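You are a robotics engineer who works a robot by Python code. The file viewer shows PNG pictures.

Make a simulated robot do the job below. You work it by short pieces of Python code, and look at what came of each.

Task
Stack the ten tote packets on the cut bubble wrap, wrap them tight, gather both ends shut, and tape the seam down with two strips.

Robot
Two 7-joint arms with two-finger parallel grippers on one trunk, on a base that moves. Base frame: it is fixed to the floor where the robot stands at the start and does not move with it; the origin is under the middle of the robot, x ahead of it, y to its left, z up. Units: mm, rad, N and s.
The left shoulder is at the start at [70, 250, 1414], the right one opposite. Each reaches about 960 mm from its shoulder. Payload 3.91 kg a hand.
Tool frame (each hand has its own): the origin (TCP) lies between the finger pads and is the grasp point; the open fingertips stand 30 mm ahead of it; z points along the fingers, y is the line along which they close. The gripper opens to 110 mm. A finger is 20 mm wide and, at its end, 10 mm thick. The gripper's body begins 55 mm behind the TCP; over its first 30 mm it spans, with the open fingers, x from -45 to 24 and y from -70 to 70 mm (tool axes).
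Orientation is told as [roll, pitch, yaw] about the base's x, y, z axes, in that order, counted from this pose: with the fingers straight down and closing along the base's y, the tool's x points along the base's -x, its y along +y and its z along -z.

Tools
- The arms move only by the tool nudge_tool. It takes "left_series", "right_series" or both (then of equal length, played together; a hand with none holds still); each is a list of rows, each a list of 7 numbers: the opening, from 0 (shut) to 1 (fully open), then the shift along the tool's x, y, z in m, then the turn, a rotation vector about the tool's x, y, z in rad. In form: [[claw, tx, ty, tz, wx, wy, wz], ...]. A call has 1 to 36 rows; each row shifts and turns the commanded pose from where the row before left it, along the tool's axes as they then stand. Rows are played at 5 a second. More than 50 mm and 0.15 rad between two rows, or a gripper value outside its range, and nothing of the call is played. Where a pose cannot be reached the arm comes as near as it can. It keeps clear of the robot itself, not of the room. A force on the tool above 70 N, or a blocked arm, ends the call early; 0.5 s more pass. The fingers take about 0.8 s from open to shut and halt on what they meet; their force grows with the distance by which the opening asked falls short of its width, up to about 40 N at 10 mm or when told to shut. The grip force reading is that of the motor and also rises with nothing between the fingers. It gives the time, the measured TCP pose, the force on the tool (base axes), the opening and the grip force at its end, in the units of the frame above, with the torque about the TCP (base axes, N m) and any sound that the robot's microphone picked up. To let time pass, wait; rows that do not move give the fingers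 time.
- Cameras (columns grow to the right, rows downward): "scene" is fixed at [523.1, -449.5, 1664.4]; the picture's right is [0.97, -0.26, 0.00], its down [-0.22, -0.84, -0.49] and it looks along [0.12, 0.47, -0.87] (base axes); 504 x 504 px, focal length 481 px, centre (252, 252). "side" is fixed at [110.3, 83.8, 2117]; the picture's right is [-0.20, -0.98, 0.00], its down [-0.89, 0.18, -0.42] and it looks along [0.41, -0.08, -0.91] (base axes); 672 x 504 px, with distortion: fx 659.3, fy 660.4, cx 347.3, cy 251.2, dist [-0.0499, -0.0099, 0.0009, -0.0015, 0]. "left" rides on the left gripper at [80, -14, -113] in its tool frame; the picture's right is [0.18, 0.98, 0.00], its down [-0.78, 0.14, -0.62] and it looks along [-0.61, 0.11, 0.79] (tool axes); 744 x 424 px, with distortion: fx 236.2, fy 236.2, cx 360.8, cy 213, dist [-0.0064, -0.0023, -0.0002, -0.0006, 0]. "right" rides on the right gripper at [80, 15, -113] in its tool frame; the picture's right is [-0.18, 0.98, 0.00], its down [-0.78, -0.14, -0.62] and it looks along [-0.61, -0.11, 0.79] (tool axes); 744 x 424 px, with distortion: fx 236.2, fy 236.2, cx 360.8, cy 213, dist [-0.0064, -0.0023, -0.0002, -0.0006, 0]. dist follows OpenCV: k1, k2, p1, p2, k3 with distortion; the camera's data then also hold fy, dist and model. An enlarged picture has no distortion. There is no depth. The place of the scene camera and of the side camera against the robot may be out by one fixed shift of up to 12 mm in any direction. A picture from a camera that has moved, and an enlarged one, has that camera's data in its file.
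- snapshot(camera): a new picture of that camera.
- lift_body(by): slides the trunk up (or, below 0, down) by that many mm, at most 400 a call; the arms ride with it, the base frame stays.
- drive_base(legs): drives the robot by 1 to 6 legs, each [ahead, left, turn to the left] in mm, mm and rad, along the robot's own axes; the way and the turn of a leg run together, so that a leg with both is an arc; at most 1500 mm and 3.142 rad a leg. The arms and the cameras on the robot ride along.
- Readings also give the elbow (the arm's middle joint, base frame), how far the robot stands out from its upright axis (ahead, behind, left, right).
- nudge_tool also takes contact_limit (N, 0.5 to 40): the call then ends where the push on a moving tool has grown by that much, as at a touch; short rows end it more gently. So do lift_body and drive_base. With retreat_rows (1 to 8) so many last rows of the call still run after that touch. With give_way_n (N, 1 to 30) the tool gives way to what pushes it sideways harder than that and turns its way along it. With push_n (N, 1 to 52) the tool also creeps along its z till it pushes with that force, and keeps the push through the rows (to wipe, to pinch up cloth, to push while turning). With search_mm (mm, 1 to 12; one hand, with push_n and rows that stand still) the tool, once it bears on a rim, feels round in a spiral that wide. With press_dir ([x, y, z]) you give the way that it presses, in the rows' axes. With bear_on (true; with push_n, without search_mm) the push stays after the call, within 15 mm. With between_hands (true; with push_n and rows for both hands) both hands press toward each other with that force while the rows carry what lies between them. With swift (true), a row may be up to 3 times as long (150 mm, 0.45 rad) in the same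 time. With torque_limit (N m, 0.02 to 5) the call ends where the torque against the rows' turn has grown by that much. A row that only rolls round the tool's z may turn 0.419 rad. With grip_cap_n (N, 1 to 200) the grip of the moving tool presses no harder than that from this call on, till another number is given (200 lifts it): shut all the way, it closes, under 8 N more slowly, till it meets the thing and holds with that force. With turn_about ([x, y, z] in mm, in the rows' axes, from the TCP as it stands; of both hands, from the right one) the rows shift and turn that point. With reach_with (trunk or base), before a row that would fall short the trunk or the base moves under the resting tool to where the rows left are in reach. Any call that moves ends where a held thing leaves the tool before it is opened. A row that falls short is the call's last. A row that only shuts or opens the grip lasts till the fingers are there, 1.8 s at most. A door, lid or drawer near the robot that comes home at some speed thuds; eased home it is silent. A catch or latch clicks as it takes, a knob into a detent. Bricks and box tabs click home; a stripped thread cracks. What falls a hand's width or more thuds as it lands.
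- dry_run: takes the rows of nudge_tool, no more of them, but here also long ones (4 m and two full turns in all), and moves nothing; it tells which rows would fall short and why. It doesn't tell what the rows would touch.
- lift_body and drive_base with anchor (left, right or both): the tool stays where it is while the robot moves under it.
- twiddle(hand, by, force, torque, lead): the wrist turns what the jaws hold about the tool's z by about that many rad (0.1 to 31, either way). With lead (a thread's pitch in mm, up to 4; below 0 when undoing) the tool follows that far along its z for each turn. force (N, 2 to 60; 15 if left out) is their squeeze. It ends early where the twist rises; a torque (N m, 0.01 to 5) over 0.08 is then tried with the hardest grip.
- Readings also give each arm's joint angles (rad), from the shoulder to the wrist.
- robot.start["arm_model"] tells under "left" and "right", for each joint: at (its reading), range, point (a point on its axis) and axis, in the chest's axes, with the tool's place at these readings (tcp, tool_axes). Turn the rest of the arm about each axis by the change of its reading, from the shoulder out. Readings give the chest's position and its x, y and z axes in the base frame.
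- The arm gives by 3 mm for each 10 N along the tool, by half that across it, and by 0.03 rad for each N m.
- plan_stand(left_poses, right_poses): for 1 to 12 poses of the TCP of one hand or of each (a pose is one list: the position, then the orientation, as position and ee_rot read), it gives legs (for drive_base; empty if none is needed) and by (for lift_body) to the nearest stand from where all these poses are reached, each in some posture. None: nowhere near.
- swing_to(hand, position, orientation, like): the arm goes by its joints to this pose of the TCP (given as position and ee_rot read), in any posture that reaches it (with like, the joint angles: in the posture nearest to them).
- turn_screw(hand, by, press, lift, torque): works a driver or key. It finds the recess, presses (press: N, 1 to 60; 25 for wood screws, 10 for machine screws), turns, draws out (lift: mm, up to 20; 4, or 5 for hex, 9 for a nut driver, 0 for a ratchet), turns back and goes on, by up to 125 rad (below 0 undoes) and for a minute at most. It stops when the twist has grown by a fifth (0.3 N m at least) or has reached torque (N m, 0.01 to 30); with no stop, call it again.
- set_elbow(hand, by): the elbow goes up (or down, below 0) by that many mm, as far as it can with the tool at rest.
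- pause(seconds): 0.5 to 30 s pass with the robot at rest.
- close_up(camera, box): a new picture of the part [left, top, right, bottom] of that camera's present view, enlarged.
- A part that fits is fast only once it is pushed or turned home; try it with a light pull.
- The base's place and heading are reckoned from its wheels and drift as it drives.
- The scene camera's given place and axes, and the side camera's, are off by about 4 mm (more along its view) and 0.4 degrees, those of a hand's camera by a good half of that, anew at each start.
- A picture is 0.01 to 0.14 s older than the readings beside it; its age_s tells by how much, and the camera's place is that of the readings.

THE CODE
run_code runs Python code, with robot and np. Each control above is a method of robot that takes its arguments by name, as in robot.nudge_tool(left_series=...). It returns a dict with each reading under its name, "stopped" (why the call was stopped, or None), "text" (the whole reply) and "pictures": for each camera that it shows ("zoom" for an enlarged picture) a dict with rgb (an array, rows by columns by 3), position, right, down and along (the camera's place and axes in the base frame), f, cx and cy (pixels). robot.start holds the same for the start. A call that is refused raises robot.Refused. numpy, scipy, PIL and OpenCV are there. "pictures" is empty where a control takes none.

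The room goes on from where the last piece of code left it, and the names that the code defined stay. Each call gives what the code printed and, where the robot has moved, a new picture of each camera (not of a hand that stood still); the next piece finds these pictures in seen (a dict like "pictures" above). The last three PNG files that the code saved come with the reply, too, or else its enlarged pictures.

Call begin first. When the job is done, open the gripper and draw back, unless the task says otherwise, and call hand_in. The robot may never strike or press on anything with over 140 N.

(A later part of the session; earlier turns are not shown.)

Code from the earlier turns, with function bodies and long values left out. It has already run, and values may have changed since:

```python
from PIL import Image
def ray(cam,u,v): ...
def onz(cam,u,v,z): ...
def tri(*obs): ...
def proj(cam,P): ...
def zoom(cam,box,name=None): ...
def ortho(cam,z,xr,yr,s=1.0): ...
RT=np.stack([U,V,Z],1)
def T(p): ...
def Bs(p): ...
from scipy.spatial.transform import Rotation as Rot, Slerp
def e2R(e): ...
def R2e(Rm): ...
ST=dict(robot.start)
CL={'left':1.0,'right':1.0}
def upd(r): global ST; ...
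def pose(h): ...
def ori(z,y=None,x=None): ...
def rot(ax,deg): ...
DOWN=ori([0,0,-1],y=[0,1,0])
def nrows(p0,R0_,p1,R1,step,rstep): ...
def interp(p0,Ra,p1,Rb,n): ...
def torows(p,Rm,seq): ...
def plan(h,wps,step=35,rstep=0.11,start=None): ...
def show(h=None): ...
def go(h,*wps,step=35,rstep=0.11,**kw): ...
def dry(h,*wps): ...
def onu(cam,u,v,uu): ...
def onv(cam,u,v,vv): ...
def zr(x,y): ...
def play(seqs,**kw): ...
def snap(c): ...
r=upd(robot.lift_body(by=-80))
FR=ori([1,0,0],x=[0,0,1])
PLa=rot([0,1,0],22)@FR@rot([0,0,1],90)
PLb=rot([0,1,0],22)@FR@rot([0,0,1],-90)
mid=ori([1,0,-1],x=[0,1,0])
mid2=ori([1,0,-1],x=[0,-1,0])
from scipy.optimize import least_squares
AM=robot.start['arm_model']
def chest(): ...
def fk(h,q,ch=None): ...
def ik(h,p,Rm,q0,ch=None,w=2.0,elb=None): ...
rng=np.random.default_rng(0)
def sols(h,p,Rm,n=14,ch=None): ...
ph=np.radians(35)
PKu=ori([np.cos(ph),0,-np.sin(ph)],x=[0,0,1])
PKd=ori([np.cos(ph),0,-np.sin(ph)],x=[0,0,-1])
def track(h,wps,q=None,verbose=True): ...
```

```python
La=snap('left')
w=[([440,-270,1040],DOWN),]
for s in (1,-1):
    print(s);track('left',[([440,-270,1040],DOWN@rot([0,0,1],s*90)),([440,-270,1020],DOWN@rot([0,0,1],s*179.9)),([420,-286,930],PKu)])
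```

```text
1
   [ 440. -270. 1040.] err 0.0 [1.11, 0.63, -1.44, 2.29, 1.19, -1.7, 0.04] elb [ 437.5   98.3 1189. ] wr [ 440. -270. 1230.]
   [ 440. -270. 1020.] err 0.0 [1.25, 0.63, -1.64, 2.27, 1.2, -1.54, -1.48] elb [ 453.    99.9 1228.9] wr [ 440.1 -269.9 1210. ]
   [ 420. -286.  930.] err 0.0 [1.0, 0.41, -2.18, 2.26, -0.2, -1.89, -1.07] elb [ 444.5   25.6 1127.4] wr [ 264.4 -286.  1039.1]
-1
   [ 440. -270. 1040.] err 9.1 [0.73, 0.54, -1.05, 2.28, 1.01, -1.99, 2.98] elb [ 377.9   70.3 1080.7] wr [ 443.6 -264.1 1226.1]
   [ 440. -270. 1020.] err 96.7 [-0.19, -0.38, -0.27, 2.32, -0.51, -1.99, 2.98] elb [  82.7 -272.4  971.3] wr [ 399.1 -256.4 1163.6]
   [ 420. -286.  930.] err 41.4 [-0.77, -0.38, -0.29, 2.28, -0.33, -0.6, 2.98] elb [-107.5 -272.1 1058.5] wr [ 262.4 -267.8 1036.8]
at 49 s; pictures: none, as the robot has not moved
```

```python
CABLE=np.array([(256,-1030,1125),(330,-990,1100),(400,-955,1040),(465,-955,958),(539,-933,918),(615,-885,915),(695,-858,915),(780,-817,952),(861,-795,1014),(900,-780,1100),(940,-773,1198)],float)
CABLE=np.concatenate([np.linspace(CABLE[i],CABLE[i+1],8) for i in range(len(CABLE)-1)])
def dbox(P,lo,hi): return np.linalg.norm(np.maximum(0,np.maximum(np.array(lo)-P,P-np.array(hi))),axis=1)
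def armspheres(h,q,ch=None):
    p,Rm,pts=fk(h,q,ch)
    P=np.concatenate([np.linspace(pts[1],pts[3],12),np.linspace(pts[3],pts[5],14),np.linspace(pts[5],p-Rm[:,2]*110,4)])
    r=np.concatenate([np.full(12,68),np.linspace(60,48,14),np.full(4,45)])
    s=1 if h=='right' else -1
    H=np.array([[0,y,z] for y in(-55,-25,0,25,55) for z in(-75,-95)]+[[85,15*s,-118],[50,8*s,-125],[-22,0,-80]],float)
    P=np.concatenate([P,p+H@Rm.T]);r=np.concatenate([r,np.full(len(H),26)])
    return P,r
def clear(h,q=None,ch=None):
    P,r=armspheres(h,ST[h+'_joint angles'] if q is None else q,ch)
    d={}
    d['shelf']=min((dbox(P,[498,10,0],[540,48,1800])-r).min(),(dbox(P,[498,10,900],[940,1000,946])-r).min(),(dbox(P,[498,10,1325],[940,1000,1375])-r).min())
    d['lamp']=min((dbox(P,[130,-1100,1080],[262,-975,1215])-r).min(),(dbox(P,[-200,-1200,850],[30,-860,1300])-r).min())
    d['cable']=(np.linalg.norm(P[:,None]-CABLE[None],axis=2)-r[:,None]).min()
    d['table']=(dbox(P,[450,-850,720],[950,0,760])-r).min()
    d['wall']=(945-P[:,0]-r).min()
    return {k:int(v) for k,v in d.items() if v<120}
def show(h=None):
    for k in ([h] if h else ['left','right']):
        p,Rm=pose(k)
        print(k,'p',p,'z',np.round(Rm[:,2],2).tolist(),'y',np.round(Rm[:,1],2).tolist(),'w',ST[k+'_width'],'g',ST[k+'_grip_force'],'F',T(ST[k+'_force']),'elb',T(ST[k+'_elbow']),'q',np.round(ST[k+'_joint angles'],2).tolist(),clear(k))
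show()
go('left',([410,-240,990],DOWN));show('left')
for a in (45,90,135,179.9):
    if clear('left').get('shelf',200)<25: break
    go('left',([410,-240,990],DOWN@rot([0,0,1],a)));show('left')
```

```text
left p [ 445.2 -200.1 1071.4] z [0.01, 0.0, -1.0] y [0.01, 1.0, 0.0] w 55.2 g 0.0 F [-0.4  0.1  0.4] elb [ 381.1  157.1 1182.6] q [0.98, 0.8, -1.19, 2.38, 1.24, -1.81, 1.44] {'shelf': 36}
right p [ 617.  -603.8 1102. ] z [-0.0, 0.0, -1.0] y [0.01, 1.0, 0.0] w 110.1 g 0.1 F [-0.3 -0.3  1.2] elb [ 403.  -909.2 1289.5] q [1.39, 0.86, -1.45, 1.89, -1.69, 1.59, -2.11] {'lamp': 100}
left p [ 408.6 -236.4  990.1] z [0.0, 0.0, -1.0] y [0.0, 1.0, 0.0] w 55.2 g 0.1 F [ 0.5 -0.  -0.1] elb [ 380.2  129.4 1139.5] q [0.88, 0.72, -1.4, 2.36, 0.99, -1.71, 1.55] {'shelf': 53}
left p [ 412.6 -242.2  988.9] z [-0.0, -0.0, -1.0] y [0.71, 0.71, -0.0] w 55.2 g 0.0 F [-0.2  0.1 -0.5] elb [ 401.   128.3 1165.5] q [1.0, 0.72, -1.52, 2.34, 1.04, -1.63, 0.82] {'shelf': 37}
left p [ 408.4 -239.6  992.4] z [-0.0, -0.0, -1.0] y [1.0, 0.0, -0.0] w 55.2 g 0.2 F [0.4 0.2 0.6] elb [ 414.9  129.3 1194.1] q [1.12, 0.72, -1.63, 2.35, 1.07, -1.56, 0.08] {'shelf': 25}
left p [ 411.3 -241.7  988.3] z [0.0, 0.0, -1.0] y [0.71, -0.71, -0.0] w 55.2 g 0.1 F [0.2 0.4 0.3] elb [ 429.2  124.5 1223.8] q [1.22, 0.7, -1.75, 2.34, 1.09, -1.48, -0.67] {'shelf': 12}
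at 56 s; pictures: scene, left, side
```

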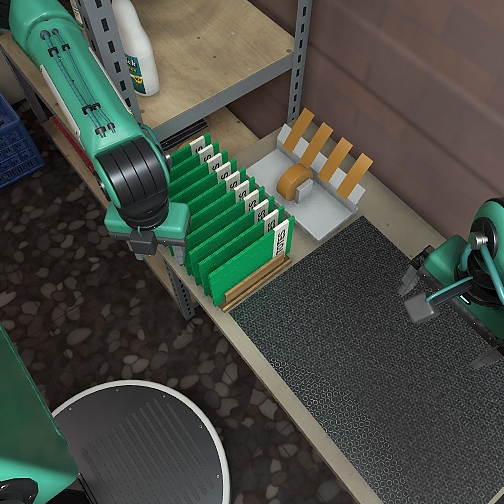

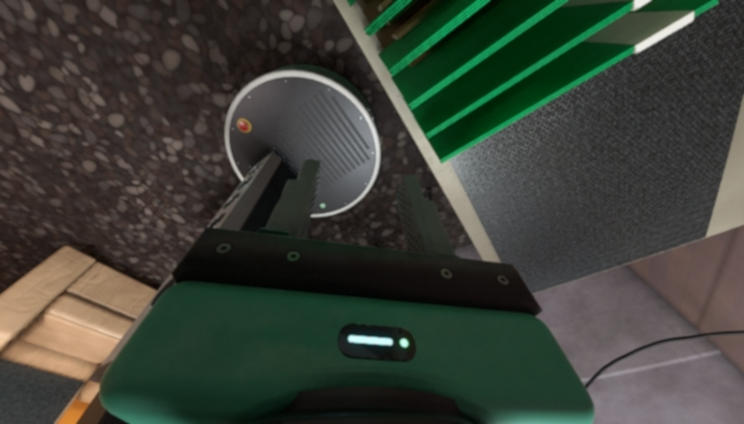

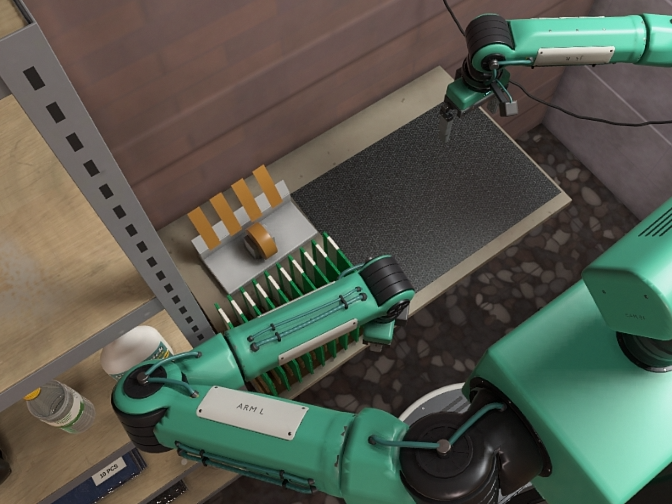

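```python
def elbow(h,by):
    r=upd(robot.set_elbow(hand=h,by=by))
    if r['stopped']: print('STOP',r['stopped'])
    return r
elbow('left',-150);show('left')
def track(h,wps,q=None,verbose=True):
    q=np.array(ST[h+'_joint angles'] if q is None else q);p,Rm,_=fk(h,q)
    for w in wps:
        p1=np.array(w[0],float) if w[0] is not None else p;R1=w[1] if len(w)>1 and w[1] is not None else Rm
        em=0;cm={}
        for a,b in interp(p,Rm,p1,R1,nrows(p,Rm,p1,R1,40,0.15)):
            q,e,pts=ik(h,a,b,q);em=max(em,e)
            for k,v in clear(h,q).items(): cm[k]=min(v,cm.get(k,999))
        p,Rm=p1,R1
        if verbose: print('  ',p1,'err %.1f'%em,np.round(q,2).tolist(),'elb',pts[3],'wr',pts[5],cm)
    return q
w=[([410,-260,970],rot([0,1,0],-15)@DOWN@rot([0,0,1],170)),([410,-286,920],PKu)]
track('left',w)
```

```text
left p [ 410.4 -240.6  987.7] z [0.0, 0.0, -1.0] y [0.71, -0.71, 0.0] w 55.2 g 0.0 F [-0.2 -0.2 -0.1] elb [ 340.8  107.2 1079.2] q [0.65, 0.65, -1.15, 2.34, 0.9, -1.88, -0.92] {'shelf': 79}
   [ 410. -260.  970.] err 0.0 [0.76, 0.65, -1.43, 2.39, 0.59, -1.77, -1.39] elb [ 365.4  106.3 1097.2] wr [ 360.9 -259.9 1153.6] {'shelf': 75}
   [ 410. -286.  920.] err 0.0 [0.71, 0.53, -1.92, 2.25, -0.43, -1.81, -1.35] elb [ 361.6   67.2 1062.4] wr [ 254.4 -286.  1029.1] {'shelf': 69}
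at 58 s; pictures: scene, side
```

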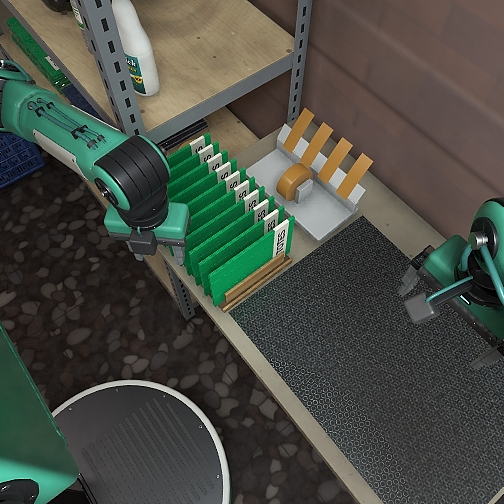

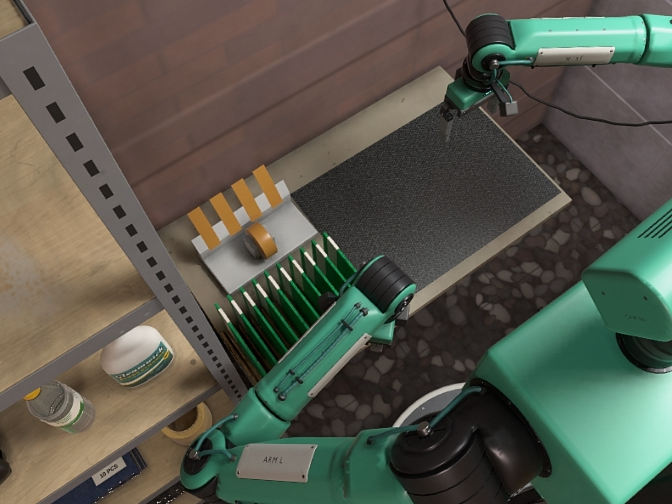

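```python
go('left',*w);
Rv=ori([0,0.35,-0.93],x=[0,-1,0])
track('right',[([600,-560,1060],Rv)])
Lb=snap('left')
go('left',([425,-286,945],None,0.3));show('left')
Lc=snap('left')
```

```text
[ 600. -560. 1060.] err 90.0 [2.05, 0.6, -2.55, 2.13, -1.91, 0.44, -2.98] elb [ 437.9 -838.9 1473.7] wr [ 523.6 -587.6 1215.2] {'lamp': 73}
left p [ 424.4 -284.   946.1] z [0.82, -0.0, -0.58] y [-0.0, -1.0, 0.0] w 33.2 g 0.1 F [-0.3 -0.6 -0.4] elb [ 388.3   66.8 1086.4] q [0.81, 0.52, -1.94, 2.31, -0.34, -1.85, -1.33] {'shelf': 43}
at 63 s; pictures: scene, left, side
```

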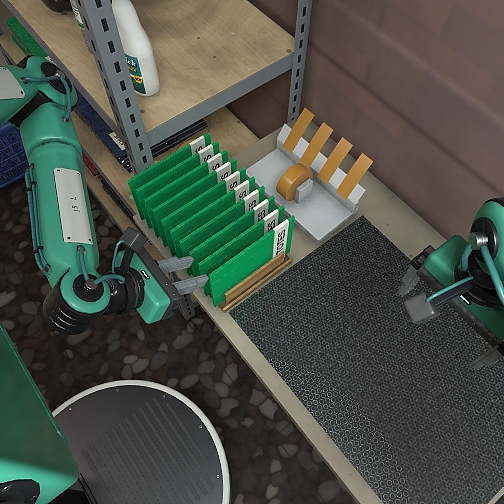

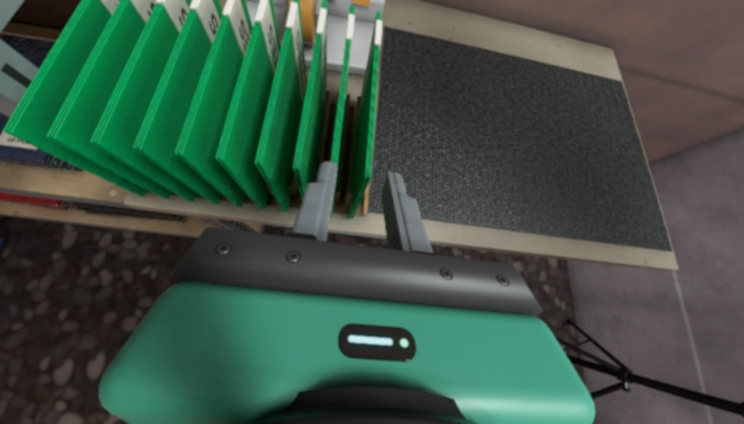

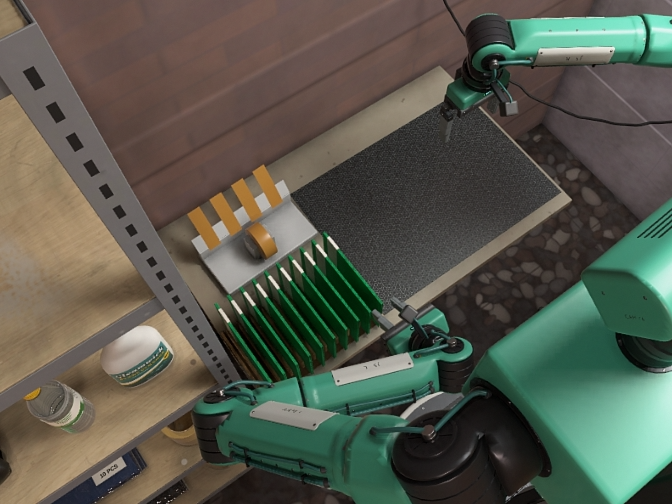

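```python
def save(im,name,s=1):
    a=im['rgb'] if isinstance(im,dict) else im
    I=Image.fromarray(a)
    if s!=1: I=I.resize((int(I.width*s),int(I.height*s)),Image.BICUBIC)
    I.save(name)
go('left',([400,-160,930],));show('left')
Z1=zoom('left',[180,30,540,235]);save(Z1,'a.png',2)
go('left',([400,-370,930],));show('left')
Z2=zoom('left',[20,10,380,215]);save(Z2,'b.png',2)
go('right',([500,-520,1060],DOWN));show('right')
Z3=zoom('right',[420,20,744,220]);save(Z3,'c.png',2)
```

```text
left p [ 402.7 -162.5  930.8] z [0.82, -0.0, -0.58] y [-0.0, -1.0, 0.0] w 33.2 g 0.1 F [ 0.2 -1.2  1.1] elb [ 325.2  182.3 1151.4] q [0.84, 0.9, -2.1, 2.4, -0.53, -1.62, -1.23] {}
left p [ 398.8 -369.7  931.5] z [0.82, -0.0, -0.58] y [-0.0, -1.0, -0.0] w 33.2 g 0.0 F [-0.4  0.3  0.1] elb [ 380.7  -25.9 1035.9] q [0.71, 0.28, -1.9, 2.16, -0.35, -1.95, -1.37] {'shelf': 52}
right p [ 499.3 -521.1 1058.1] z [-0.0, 0.0, -1.0] y [0.0, 1.0, 0.0] w 110.1 g 0.1 F [-0.6  0.4 -0.1] elb [ 419.7 -882.8 1248.4] q [1.29, 0.77, -1.51, 2.2, -1.82, 1.58, -1.72] {'lamp': 112}
at 68 s; pictures: scene, right, left, side, a.png, b.png, c.png
```

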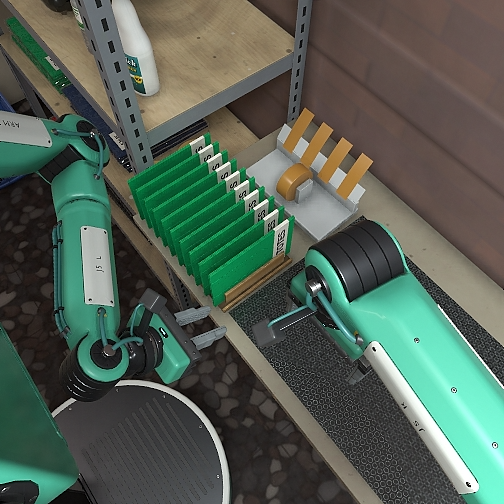

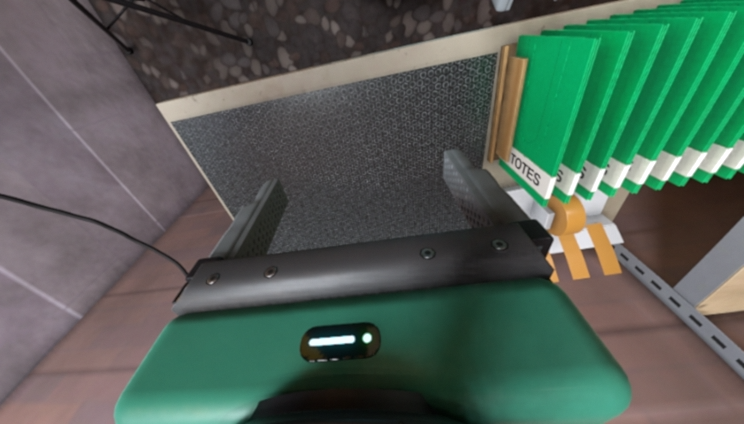

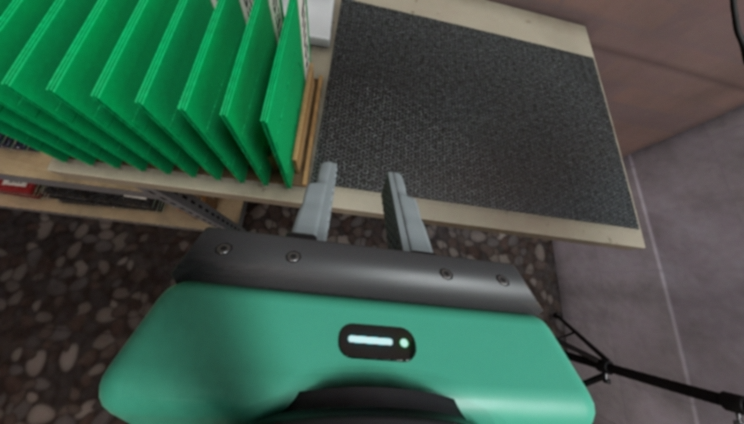

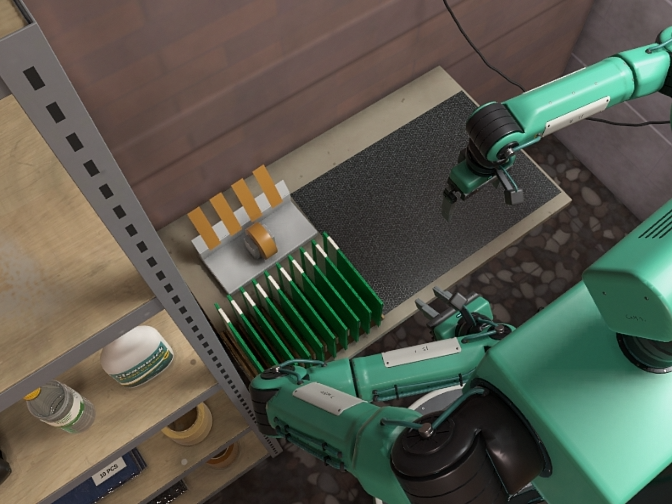

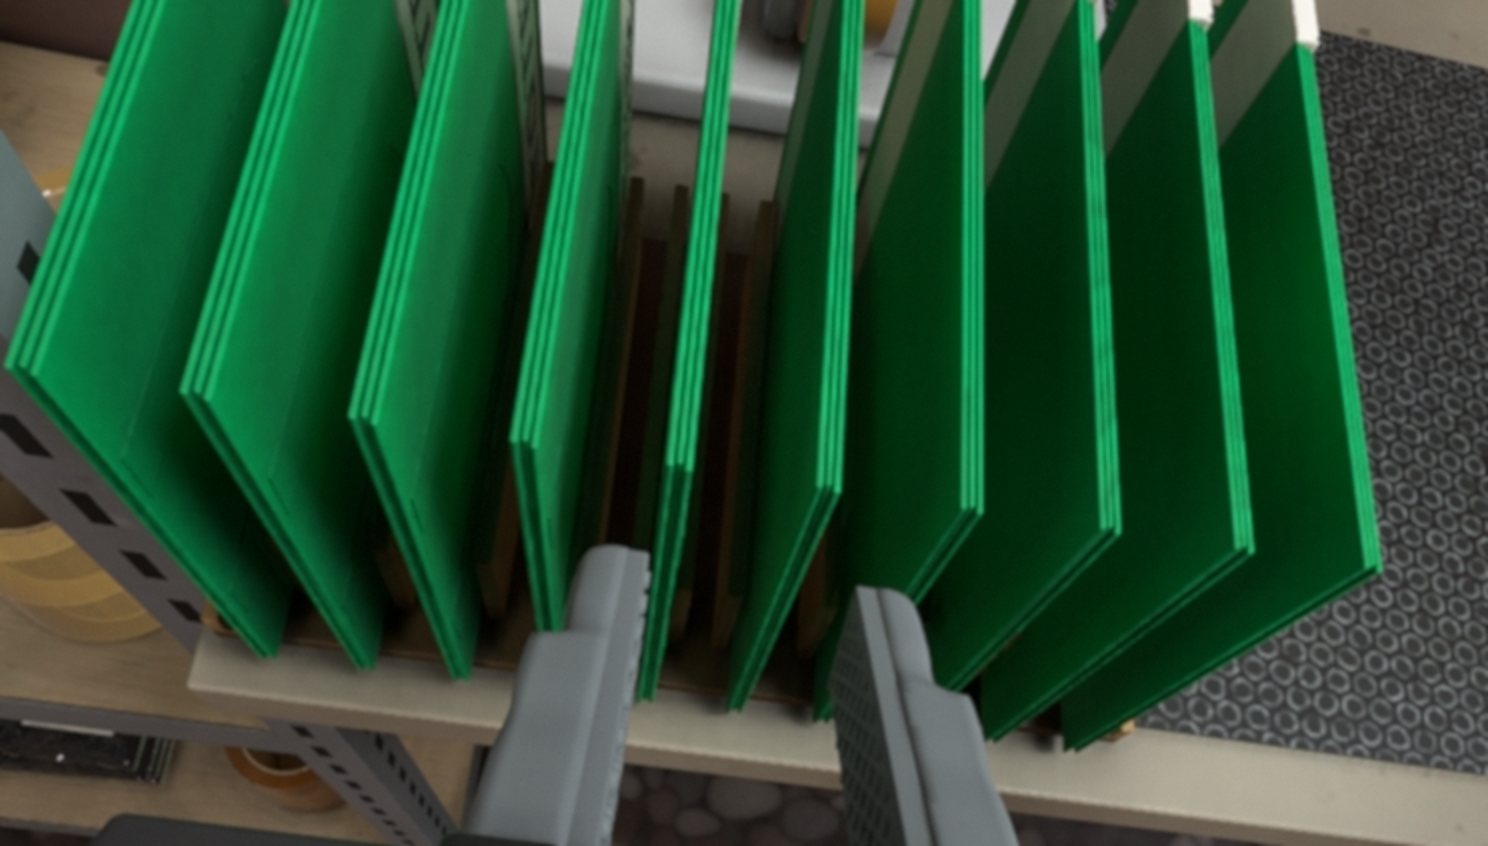

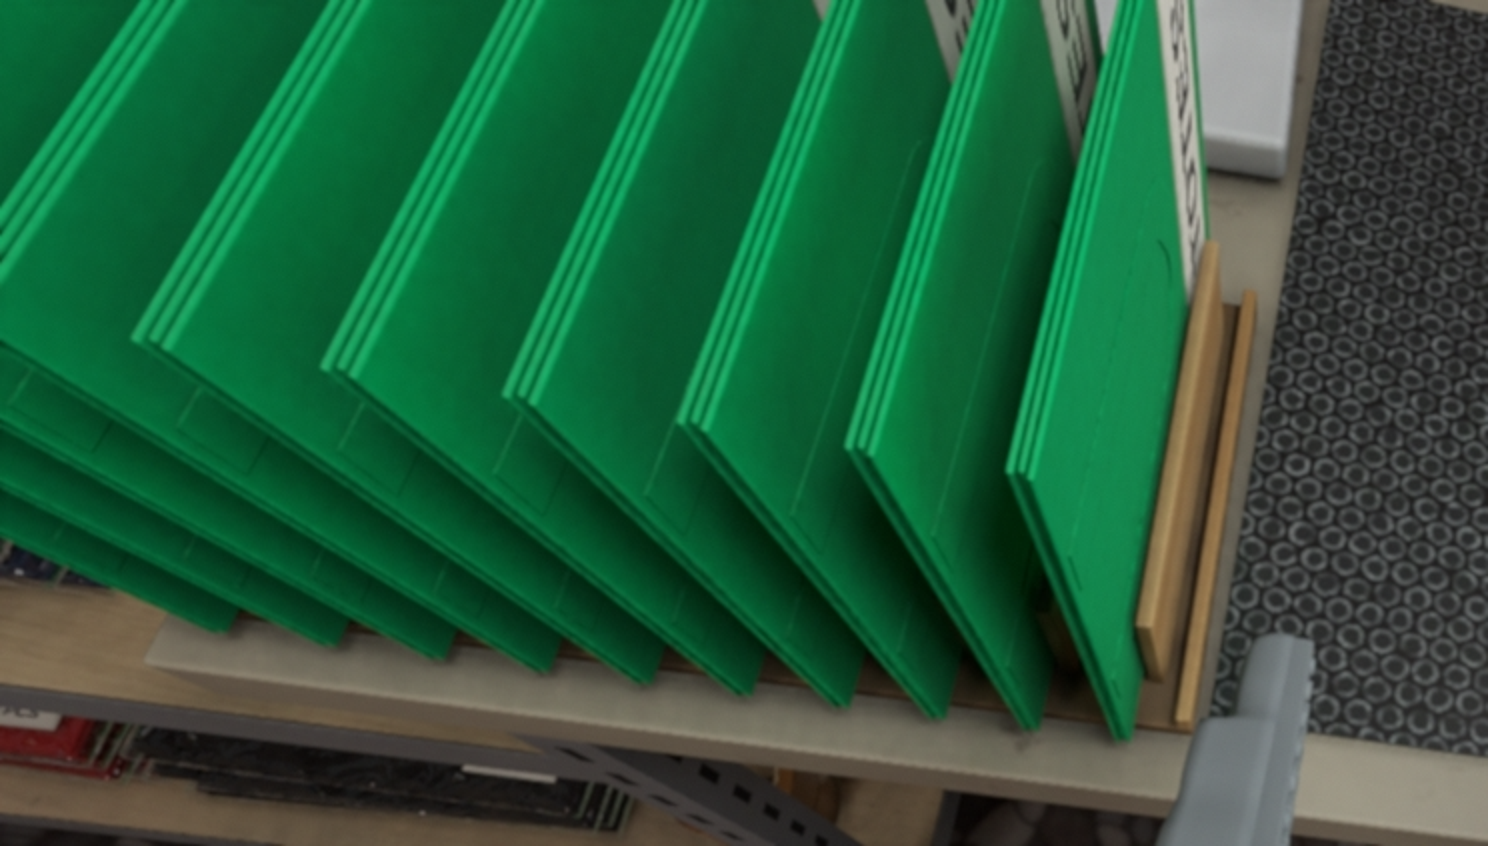

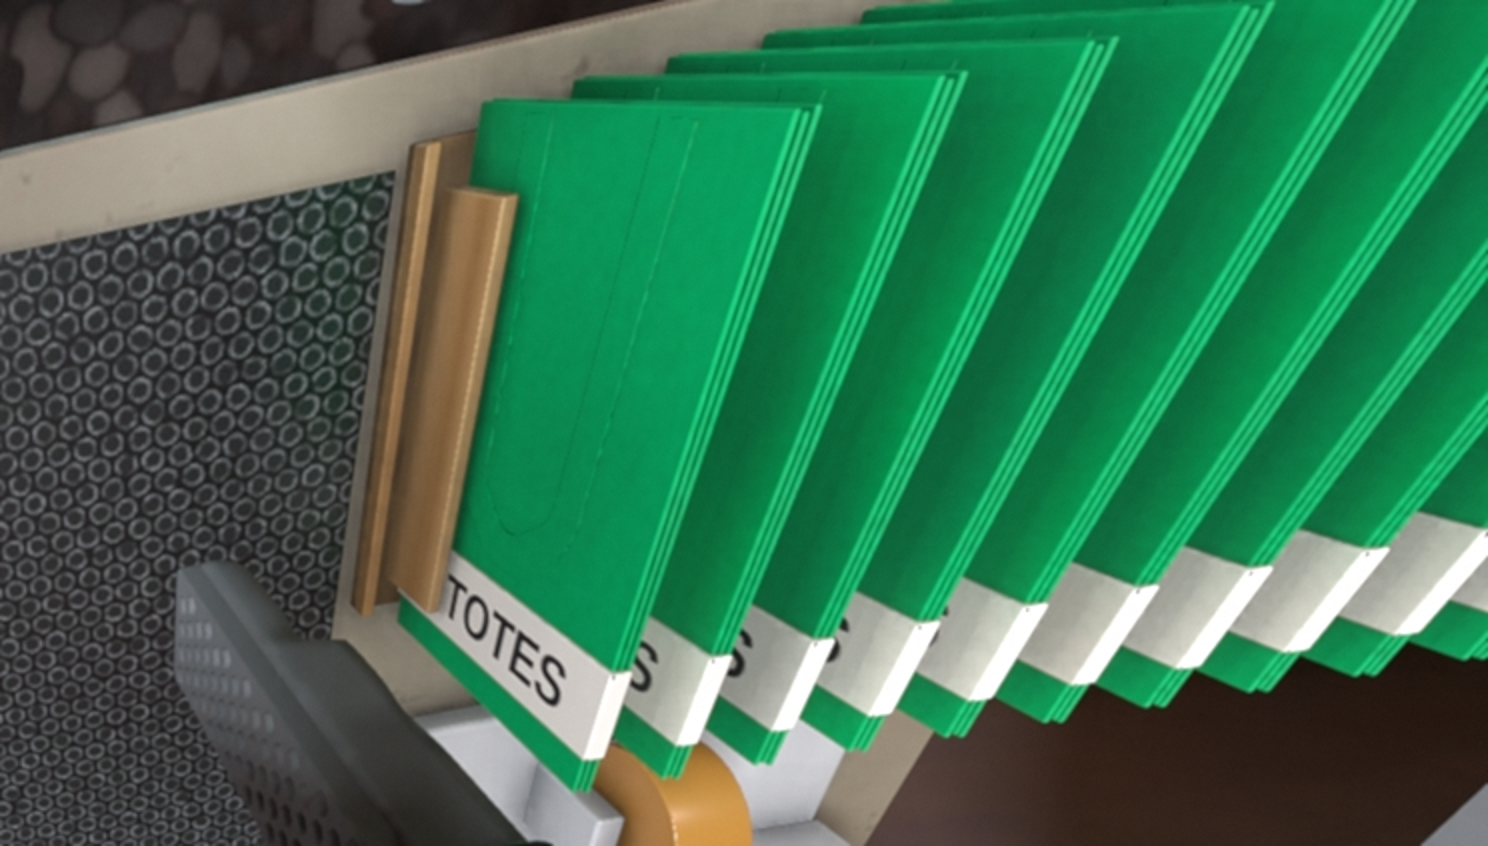

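```python
def o2(Zc,x,y): return (Zc,x/2-0.25,y/2-0.25)
t1=[(1373,570),(1243,551),(1110,532),(973,512),(829,489),(679,466),(523,444),(362,420),(195,395),(20,368)]
t2=[(1019,474),(860,450),(694,425),(520,398),(338,371),(149,342)]
t3=[(809,107),(954,74),(1104,40),(1259,4)]
for i in range(6):
    p,e=tri(o2(Z1,*t1[i]),o2(Z2,*t2[i]));print(i+1,T(p),e, (T(tri(o2(Z1,*t1[i]),o2(Z3,*t3[i]))[0]),tri(o2(Z1,*t1[i]),o2(Z3,*t3[i]))[1]) if i<4 else '')
b1=[(1072,749),(990,740),None,(822,719),(734,709),(647,699),None,(459,678),(365,668),(268,657)]
b2=[(1121,739),(1030,728),(936,718),(842,706),(744,695),(645,684),(544,672),(438,658),(331,645),(222,632)]
for i in range(10):
    if b1[i]: p,e=tri(o2(Z1,*b1[i]),o2(Z2,*b2[i]));print('b',i+1,T(p),e)
print('sheet NL',T(tri(o2(Z2,1205,733),o2(Z3,394,170))[0]),'table corner',T(tri(o2(Z1,189,686),o2(Z2,146,660))[0]))
print('div top',T(tri(o2(Z2,1146,627),o2(Z3,510,195))[0]),T(tri(o2(Z2,1211,242),o2(Z3,437,612))[0]))
p1=T(tri(o2(Z1,*t1[0]),o2(Z2,*t2[0]))[0])
for i in range(10): print(i+1,T(onz(*o2(Z1,*t1[i]),p1[2])))
print('p1 far top',onv(*o2(Z3,582,791),p1[1]),'near top',onv(*o2(Z3,809,107),p1[1]),'far bot',onv(*o2(Z3,399,620),p1[1]-3),'near bot',onv(*o2(Z3,484,101),p1[1]-3))
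print('edges',T(onz(*o2(Z1,667,466),p1[2])),T(onz(*o2(Z1,692,468),p1[2])),'dir',T(onz(*o2(Z1,728,2),p1[2])),T(onz(*o2(Z1,973,2),p1[2])),T(onz(*o2(Z1,1305,45),p1[2])))
```

```text
1 [ 463.7 -291.4  902.9] [1.2, 1.2] (array([ 463.7, -291.4,  903.5]), [0.9, 0.9])
2 [ 463.1 -262.7  902.6] [1.2, 1.2] (array([ 462.9, -262.4,  903.7]), [0.8, 0.8])
3 [ 462.2 -234.1  902.6] [1.1, 1.1] (array([ 462. , -233.7,  904. ]), [0.5, 0.5])
4 [ 461.3 -205.5  902.9] [1.1, 1.1] (array([ 461.1, -205.2,  904.4]), [0.4, 0.4])
5 [ 460.5 -176.5  903. ] [1.3, 1.3] 
6 [ 459.8 -147.6  903. ] [1.4, 1.4] 
b 1 [ 464.5 -291.1  770.3] [1.7, 1.7]
b 2 [ 463.8 -262.5  769.7] [1.6, 1.6]
b 4 [ 462.6 -205.2  768.9] [1.9, 1.9]
b 5 [ 461.8 -176.1  768.2] [2.0, 2.0]
b 6 [ 460.8 -147.8  768.3] [2.1, 2.1]
b 8 [459.9 -88.3 766. ] [1.8, 1.8]
b 9 [458.9 -59.6 766.1] [1.6, 1.6]
b 10 [458.2 -30.4 765.6] [1.6, 1.6]
sheet NL [ 478.8 -313.3  750.5] table corner [448.5  -6.3 757.1]
div top [ 486.2 -298.9  804.7] [ 636.9 -293.   803.1]
1 [ 465.1 -292.   902.9]
2 [ 464.3 -262.9  902.9]
3 [ 463.4 -234.2  902.9]
4 [ 462.6 -205.7  902.9]
5 [ 462.2 -176.7  902.9]
6 [ 461.6 -147.6  902.9]
7 [ 460.6 -118.5  902.9]
8 [459.8 -89.6 902.9]
9 [459.1 -60.7 902.9]
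10 [458.6 -31.6 902.9]
p1 far top [ 654.1 -291.4  909.4] near top [ 463.  -291.4  902.8] far bot [ 652.7 -294.4  779.8] near bot [ 462.8 -294.4  770.5]
edges [ 461.1 -145.4  902.9] [ 461.6 -150.1  902.9] dir [ 583.  -144.1  902.9] [ 600.8 -201.5  902.9] [ 612.8 -288.4  902.9]
at 68 s; pictures: none, as the robot has not moved
```

```python
go('left',([400,-292,930],))
def touch(h,d,dist,lim=3,step=3):
    p,Rm=pose(h);r=go(h,(p+np.array(d,float)*dist,),step=step,contact_limit=lim);return r
go('right',([462,-600,900],DOWN,0.0));show('right')
go('right',([462,-600,806],))
touch('right',[0,0,-1],30,3,2);show('right')
go('right',([462,-600,815],),([560,-600,815],),([560,-600,804],))
touch('right',[0,0,-1],30,3,2);show('right')
zoom('right',[280,90,460,250],'a.png')
```

```text
right p [ 462.8 -599.4  903.1] z [-0.0, 0.0, -1.0] y [-0.0, 1.0, 0.0] w 0.3 g 30.5 F [ 0.9  0.3 -0.5] elb [ 342.8 -933.8 1207.2] q [1.03, 0.95, -1.68, 2.13, -2.15, 1.29, -1.86] {'lamp': 22, 'cable': 53}
MSG ["stopped in row 9 (right hand): the force on the tool changed by as much as was asked; the commanded pose now lies on the row's line, as far along as the tool got"]
right p [ 463.2 -599.   789.5] z [-0.0, 0.0, -1.0] y [-0.0, 1.0, 0.0] w 0.3 g 30.1 F [-0.7 -0.  -0.1] elb [ 344.1 -903.2 1155.8] q [0.87, 0.84, -1.74, 1.89, -2.29, 1.12, -1.89] {'lamp': 39, 'cable': 33, 'table': 80}
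MSG ["stopped in row 7 (right hand): the force on the tool changed by as much as was asked; the commanded pose now lies on the row's line, as far along as the tool got"]
right p [ 559.7 -600.7  793.7] z [-0.0, 0.0, -1.0] y [-0.0, 1.0, 0.0] w 0.3 g 30.2 F [ 0.9 -0.1  0.6] elb [ 379.7 -876.5 1162.2] q [0.96, 0.75, -1.68, 1.65, -2.11, 1.11, -2.09] {'lamp': 85, 'cable': 62, 'table': 85}
at 78 s; pictures: scene, right, left, side, a.png
```

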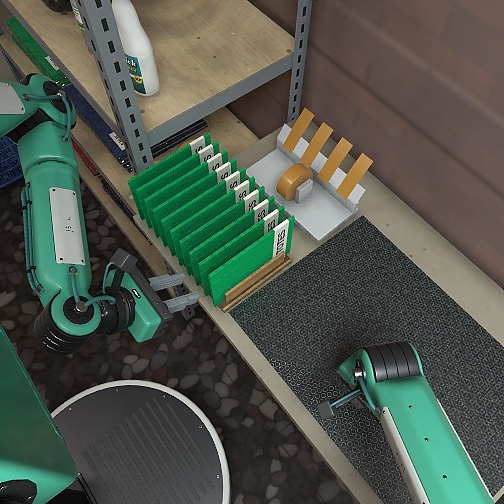

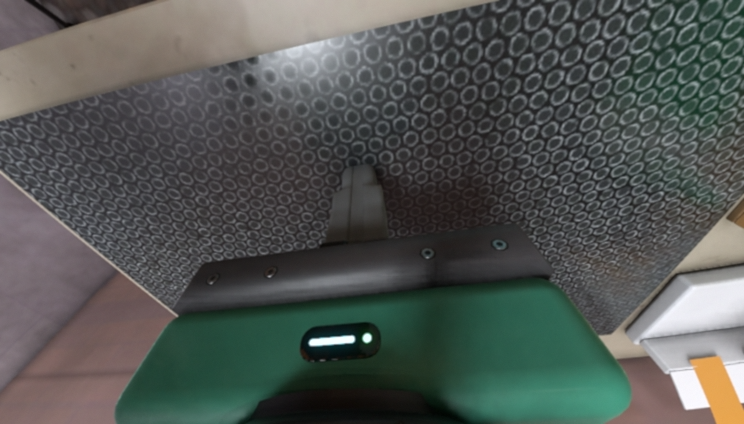

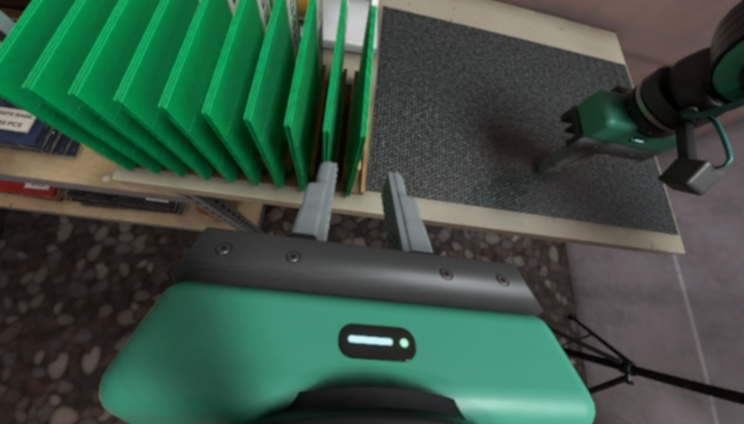

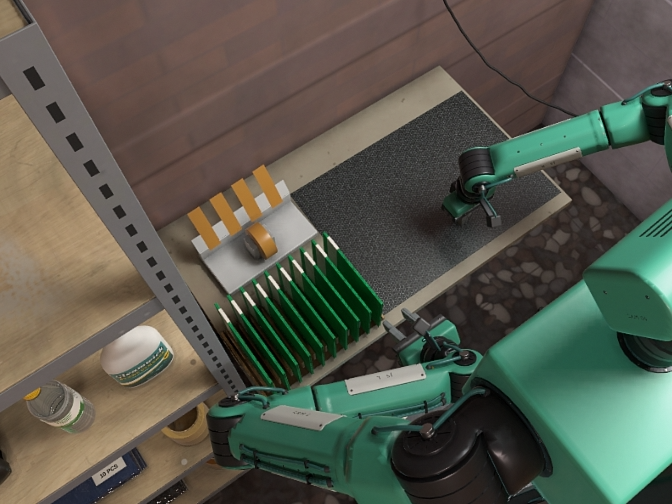

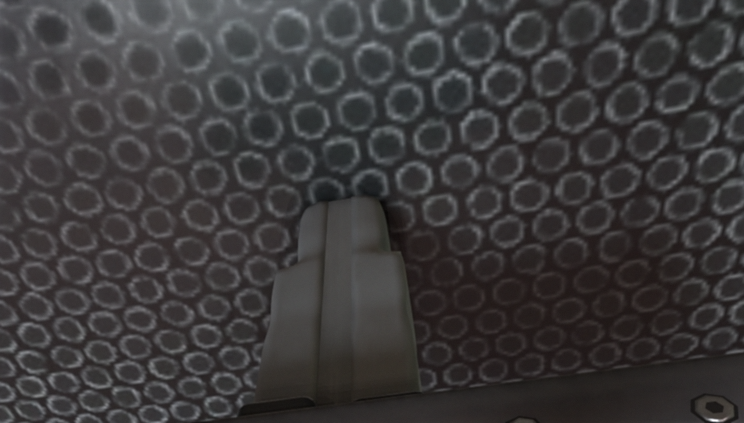

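```python
def _rv(a,t):
    K=np.array([[0,-a[2],a[1]],[a[2],0,-a[0]],[-a[1],a[0],0]]);return np.eye(3)+np.sin(t)*K+(1-np.cos(t))*K@K
def fkj(h,q,ch):
    m=AM[h];Rr=np.eye(3);t=np.zeros(3);pts=[];axs=[]
    for i in range(7):
        a=np.array(m['axis'][i]);a=a/np.linalg.norm(a);p=np.array(m['point'][i])
        pts.append(Rr@p+t);axs.append(Rr@a)
        Ri=_rv(a,q[i]-m['at'][i]);t=Rr@(p-Ri@p)+t;Rr=Rr@Ri
    cp,cR=ch
    P=cp+cR@(Rr@np.array(m['tcp'])+t);Q=cR@Rr@np.array(m['tool_axes']).T
    pts=cp+np.array(pts)@cR.T;axs=np.array(axs)@cR.T
    J=np.concatenate([np.cross(axs,P-pts).T,300*axs.T]);return P,Q,pts,J
def dik(h,p,Rm,q,ch):
    rg=np.array(AM[h]['range']);q=np.array(q,float)
    for it in range(25):
        P,Q,pts,J=fkj(h,q,ch);e=np.concatenate([p-P,300*Rot.from_matrix(Rm@Q.T).as_rotvec()])
        if np.linalg.norm(e)<0.3: break
        Jm=J.copy()
        for k in range(2):
            dq=Jm.T@np.linalg.solve(Jm@Jm.T+25*np.eye(6),e)
            bad=((q+dq<rg[:,0]+0.03)&(dq<0))|((q+dq>rg[:,1]-0.03)&(dq>0))
            if not bad.any(): break
            Jm[:,bad]=0
        q=np.clip(q+dq*min(1,0.2/(np.abs(dq).max()+1e-9)),rg[:,0]+0.03,rg[:,1]-0.03)
    return q,np.linalg.norm(e),pts
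def predict(h,seq,q=None,ch=None):
    ch=ch or chest();q=ST[h+'_joint angles'] if q is None else q;em=0;cm={}
    for a,b,c in seq:
        q,e,pts=dik(h,a,b,q,ch);em=max(em,e)
        for k,v in clear(h,q,ch).items(): cm[k]=min(v,cm.get(k,999))
    return q,em,cm,pts
def track(h,wps,q=None,ch=None):
    ch=ch or chest();q=np.array(ST[h+'_joint angles'] if q is None else q);p,Rm,_=fk(h,q,ch)
    for w in wps:
        s=plan(h,[w],start=(p,Rm));q,em,cm,pts=predict(h,s,q,ch);p,Rm=s[-1][:2]
        print('  ',p,'err %.1f'%em,np.round(q,2).tolist(),'elb',pts[3],'wr',pts[5],cm)
    return q
class Unsafe(Exception): pass
MINC={'shelf':15,'lamp':20,'cable':12,'table':0,'wall':15}
def check(h,seq):
    q,em,cm,pts=predict(h,seq)
    bad={k:v for k,v in cm.items() if v<MINC[k]}
    if bad or em>4: raise Unsafe(f'{h} {bad} err {em:.1f} q {np.round(q,2).tolist()}')
def go(h,*wps,step=35,rstep=0.11,force=False,**kw):
    s=plan(h,wps,step,rstep)
    if not force: check(h,s)
    return play({h:s},**kw)
go('right',([600,-610,900],),([640,-620,1100],None,0.0));show('right')
Rp=snap('right');save(Rp,'a.png',2)
```

```text
right p [ 639.8 -619.6 1102.7] z [-0.0, 0.0, -1.0] y [-0.0, 1.0, 0.0] w 0.3 g 31.1 F [-0.6 -0.3 -0.6] elb [ 406.8 -907.8 1291. ] q [1.38, 0.86, -1.44, 1.82, -1.69, 1.59, -2.19] {'lamp': 100}
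at 80 s; pictures: scene, right, side, a.png
```

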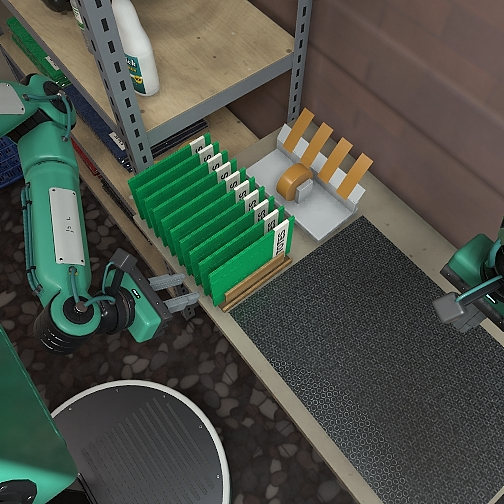

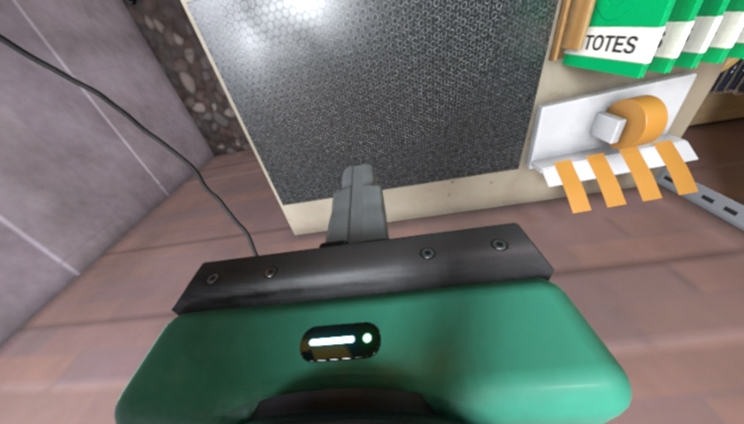

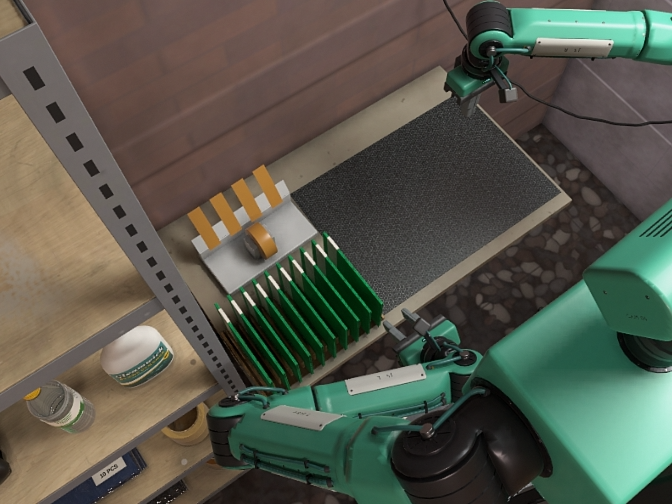

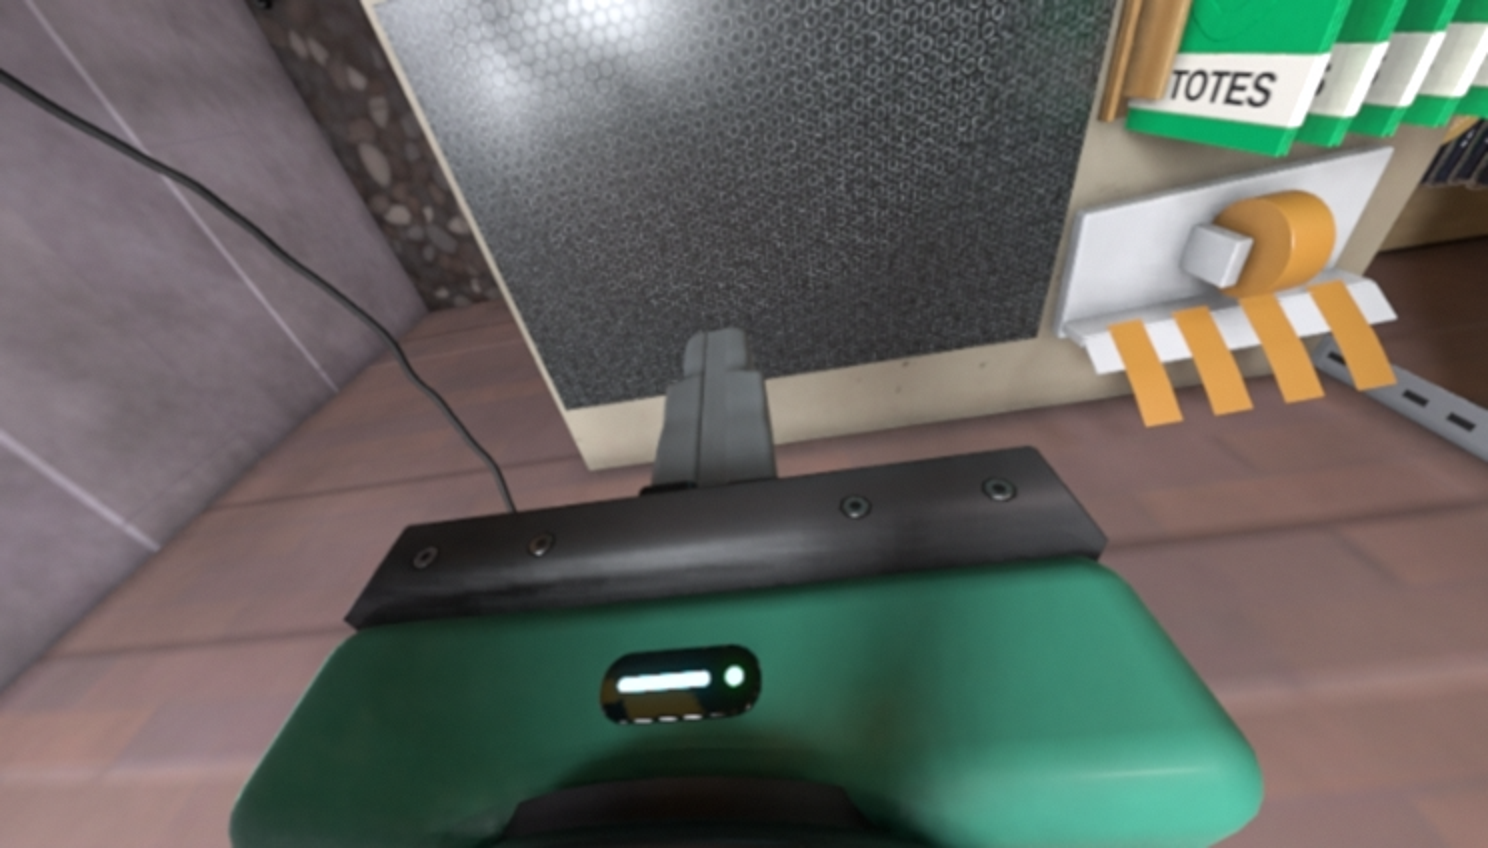

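```python
print('R: FR',T(onz(*o2(Rp,567,409),762)),'FL',T(onz(*o2(Rp,1038,336),762)),'NR',T(onz(*o2(Rp,378,2),762)),'left edge',T(onz(*o2(Rp,1113,2),762)))
print('L: NL',T(onz(*o2(Z2,1205,733),762)),'NR',T(onz(Lc,672,250,762)),'FR',T(onz(Lc,624,82,762)),'FL',T(onz(Lc,384,27,762)))
YR=1.3
PV=[-291.6,-262.7,-234.1,-205.5,-176.6,-147.6,-118.5,-89.5,-60.6,-31.4]
PU=[463.9,463.2,462.4,461.6,461.0,460.3,459.6,458.8,458.1,457.5]
PK=rot([0,0,1],YR)@PKu
Aa=rot([0,0,1],YR)@np.array([1.,0,0])
ZG=868
def pickpose(i): return np.array([PU[i],PV[i],ZG])+Aa*3
g=pickpose(0)
go('left',(g-Aa*50,PK,0.16));go('left',(g-Aa*34,PK,0.16,2));show('left')
zoom('left',[300,110,440,230],'a.png')
```

```text
R: FR [ 849.2 -843.6  762. ] FL [ 848.7 -314.7  762. ] NR [ 482.3 -842.   762. ] left edge [ 575.8 -319.7  762. ]
L: NL [ 472.3 -316.1  762. ] NR [ 487.4 -846.   762. ] FR [ 854.3 -849.7  762. ] FL [ 846.4 -313.3  762. ]
left p [ 433.9 -291.9  869.7] z [0.82, 0.02, -0.57] y [0.02, -1.0, 0.0] w 17.9 g 0.1 F [ 0.1 -0.5 -0.1] elb [ 367.5   55.1 1060.3] q [0.72, 0.49, -1.95, 2.08, -0.41, -1.72, -1.24] {'shelf': 61}
at 82 s; pictures: scene, left, side, a.png
```

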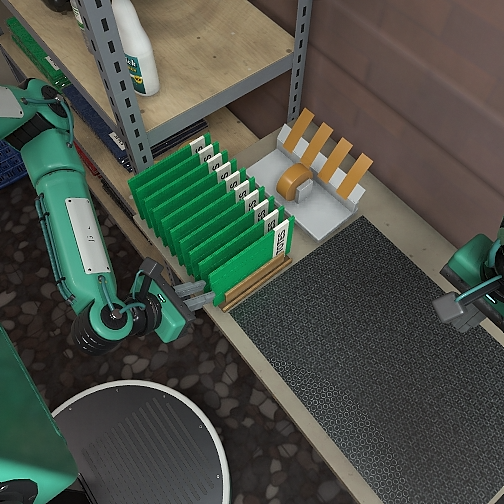

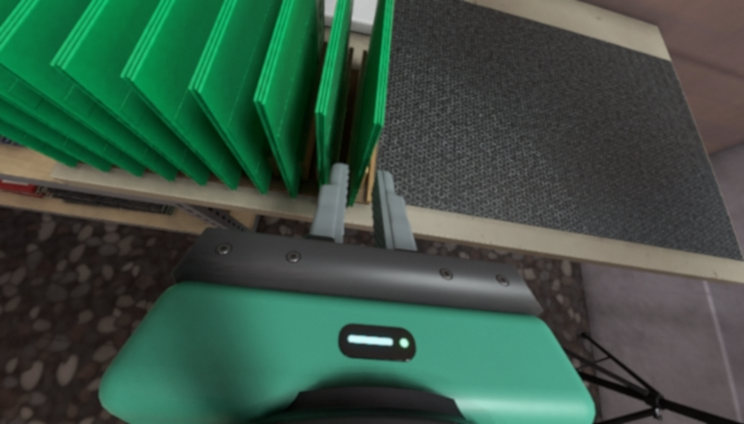

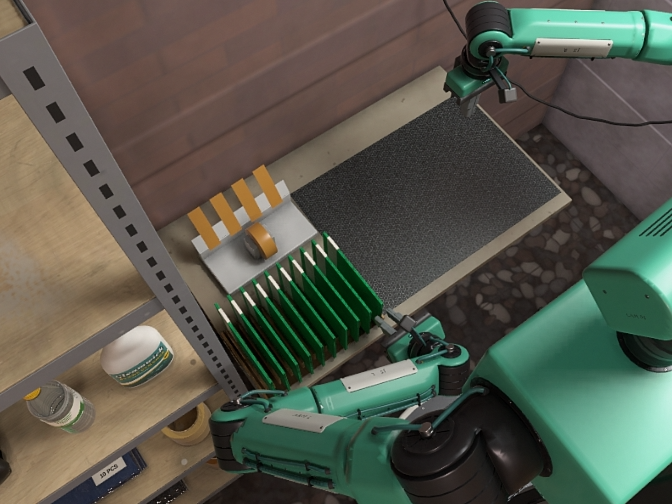

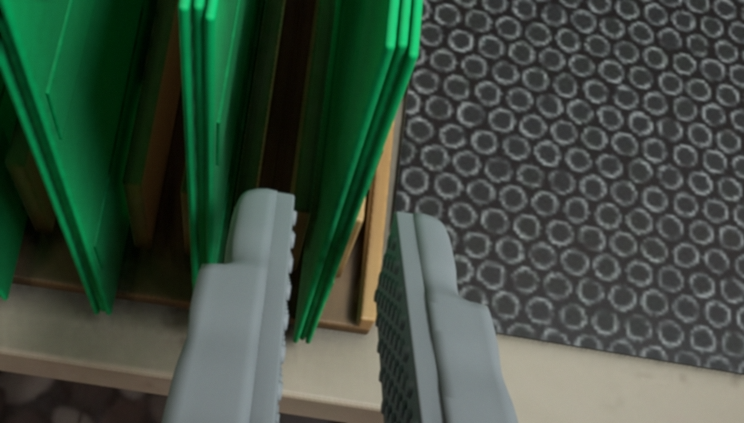

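```python
def grip(h,c,**kw):
    r=upd(robot.nudge_tool(**{h+'_series':[[float(c),0,0,0,0,0,0]]},**kw));CL[h]=c
    if r['stopped']: print('STOP',r['stopped'])
    return r
r=go('left',(g,),step=8,contact_limit=4);show('left')
grip('left',0);show('left')
gp,gR=pose('left')
r=go('left',(gp+[0,0,12],),step=4);r=upd(robot.pause(seconds=0.6));print(r['left_force'],r['left_moment'])
r=go('left',(gp+[0,0,60],),step=15);r=upd(robot.pause(seconds=1));print(r['left_force'],r['left_moment']);show('left')
```

```text
left p [ 463.3 -292.1  867.5] z [0.82, 0.02, -0.57] y [0.02, -1.0, 0.0] w 17.9 g 0.0 F [-1.  -0.2  0.1] elb [ 379.8   53.6 1074.9] q [0.76, 0.5, -1.93, 2.04, -0.35, -1.66, -1.24] {'shelf': 50}
left p [ 463.3 -292.2  867.7] z [0.82, 0.02, -0.57] y [0.02, -1.0, 0.0] w 5.9 g 40.4 F [0.4 0.4 0.7] elb [ 379.8   53.6 1074.9] q [0.76, 0.5, -1.93, 2.04, -0.35, -1.66, -1.24] {'shelf': 50}
[-0.1, 0.0, -1.1] [-0.02, 0.0, -0.01]
[0.6, 0.3, 0.1] [-0.01, 0.04, -0.03]
left p [ 461.7 -292.9  928.6] z [0.82, 0.02, -0.57] y [0.02, -1.0, 0.0] w 6.1 g 39.4 F [0.7 0.  0.1] elb [ 389.2   61.1 1087.3] q [0.81, 0.52, -1.88, 2.2, -0.3, -1.76, -1.32] {'shelf': 40}
at 88 s; pictures: scene, left, side
```

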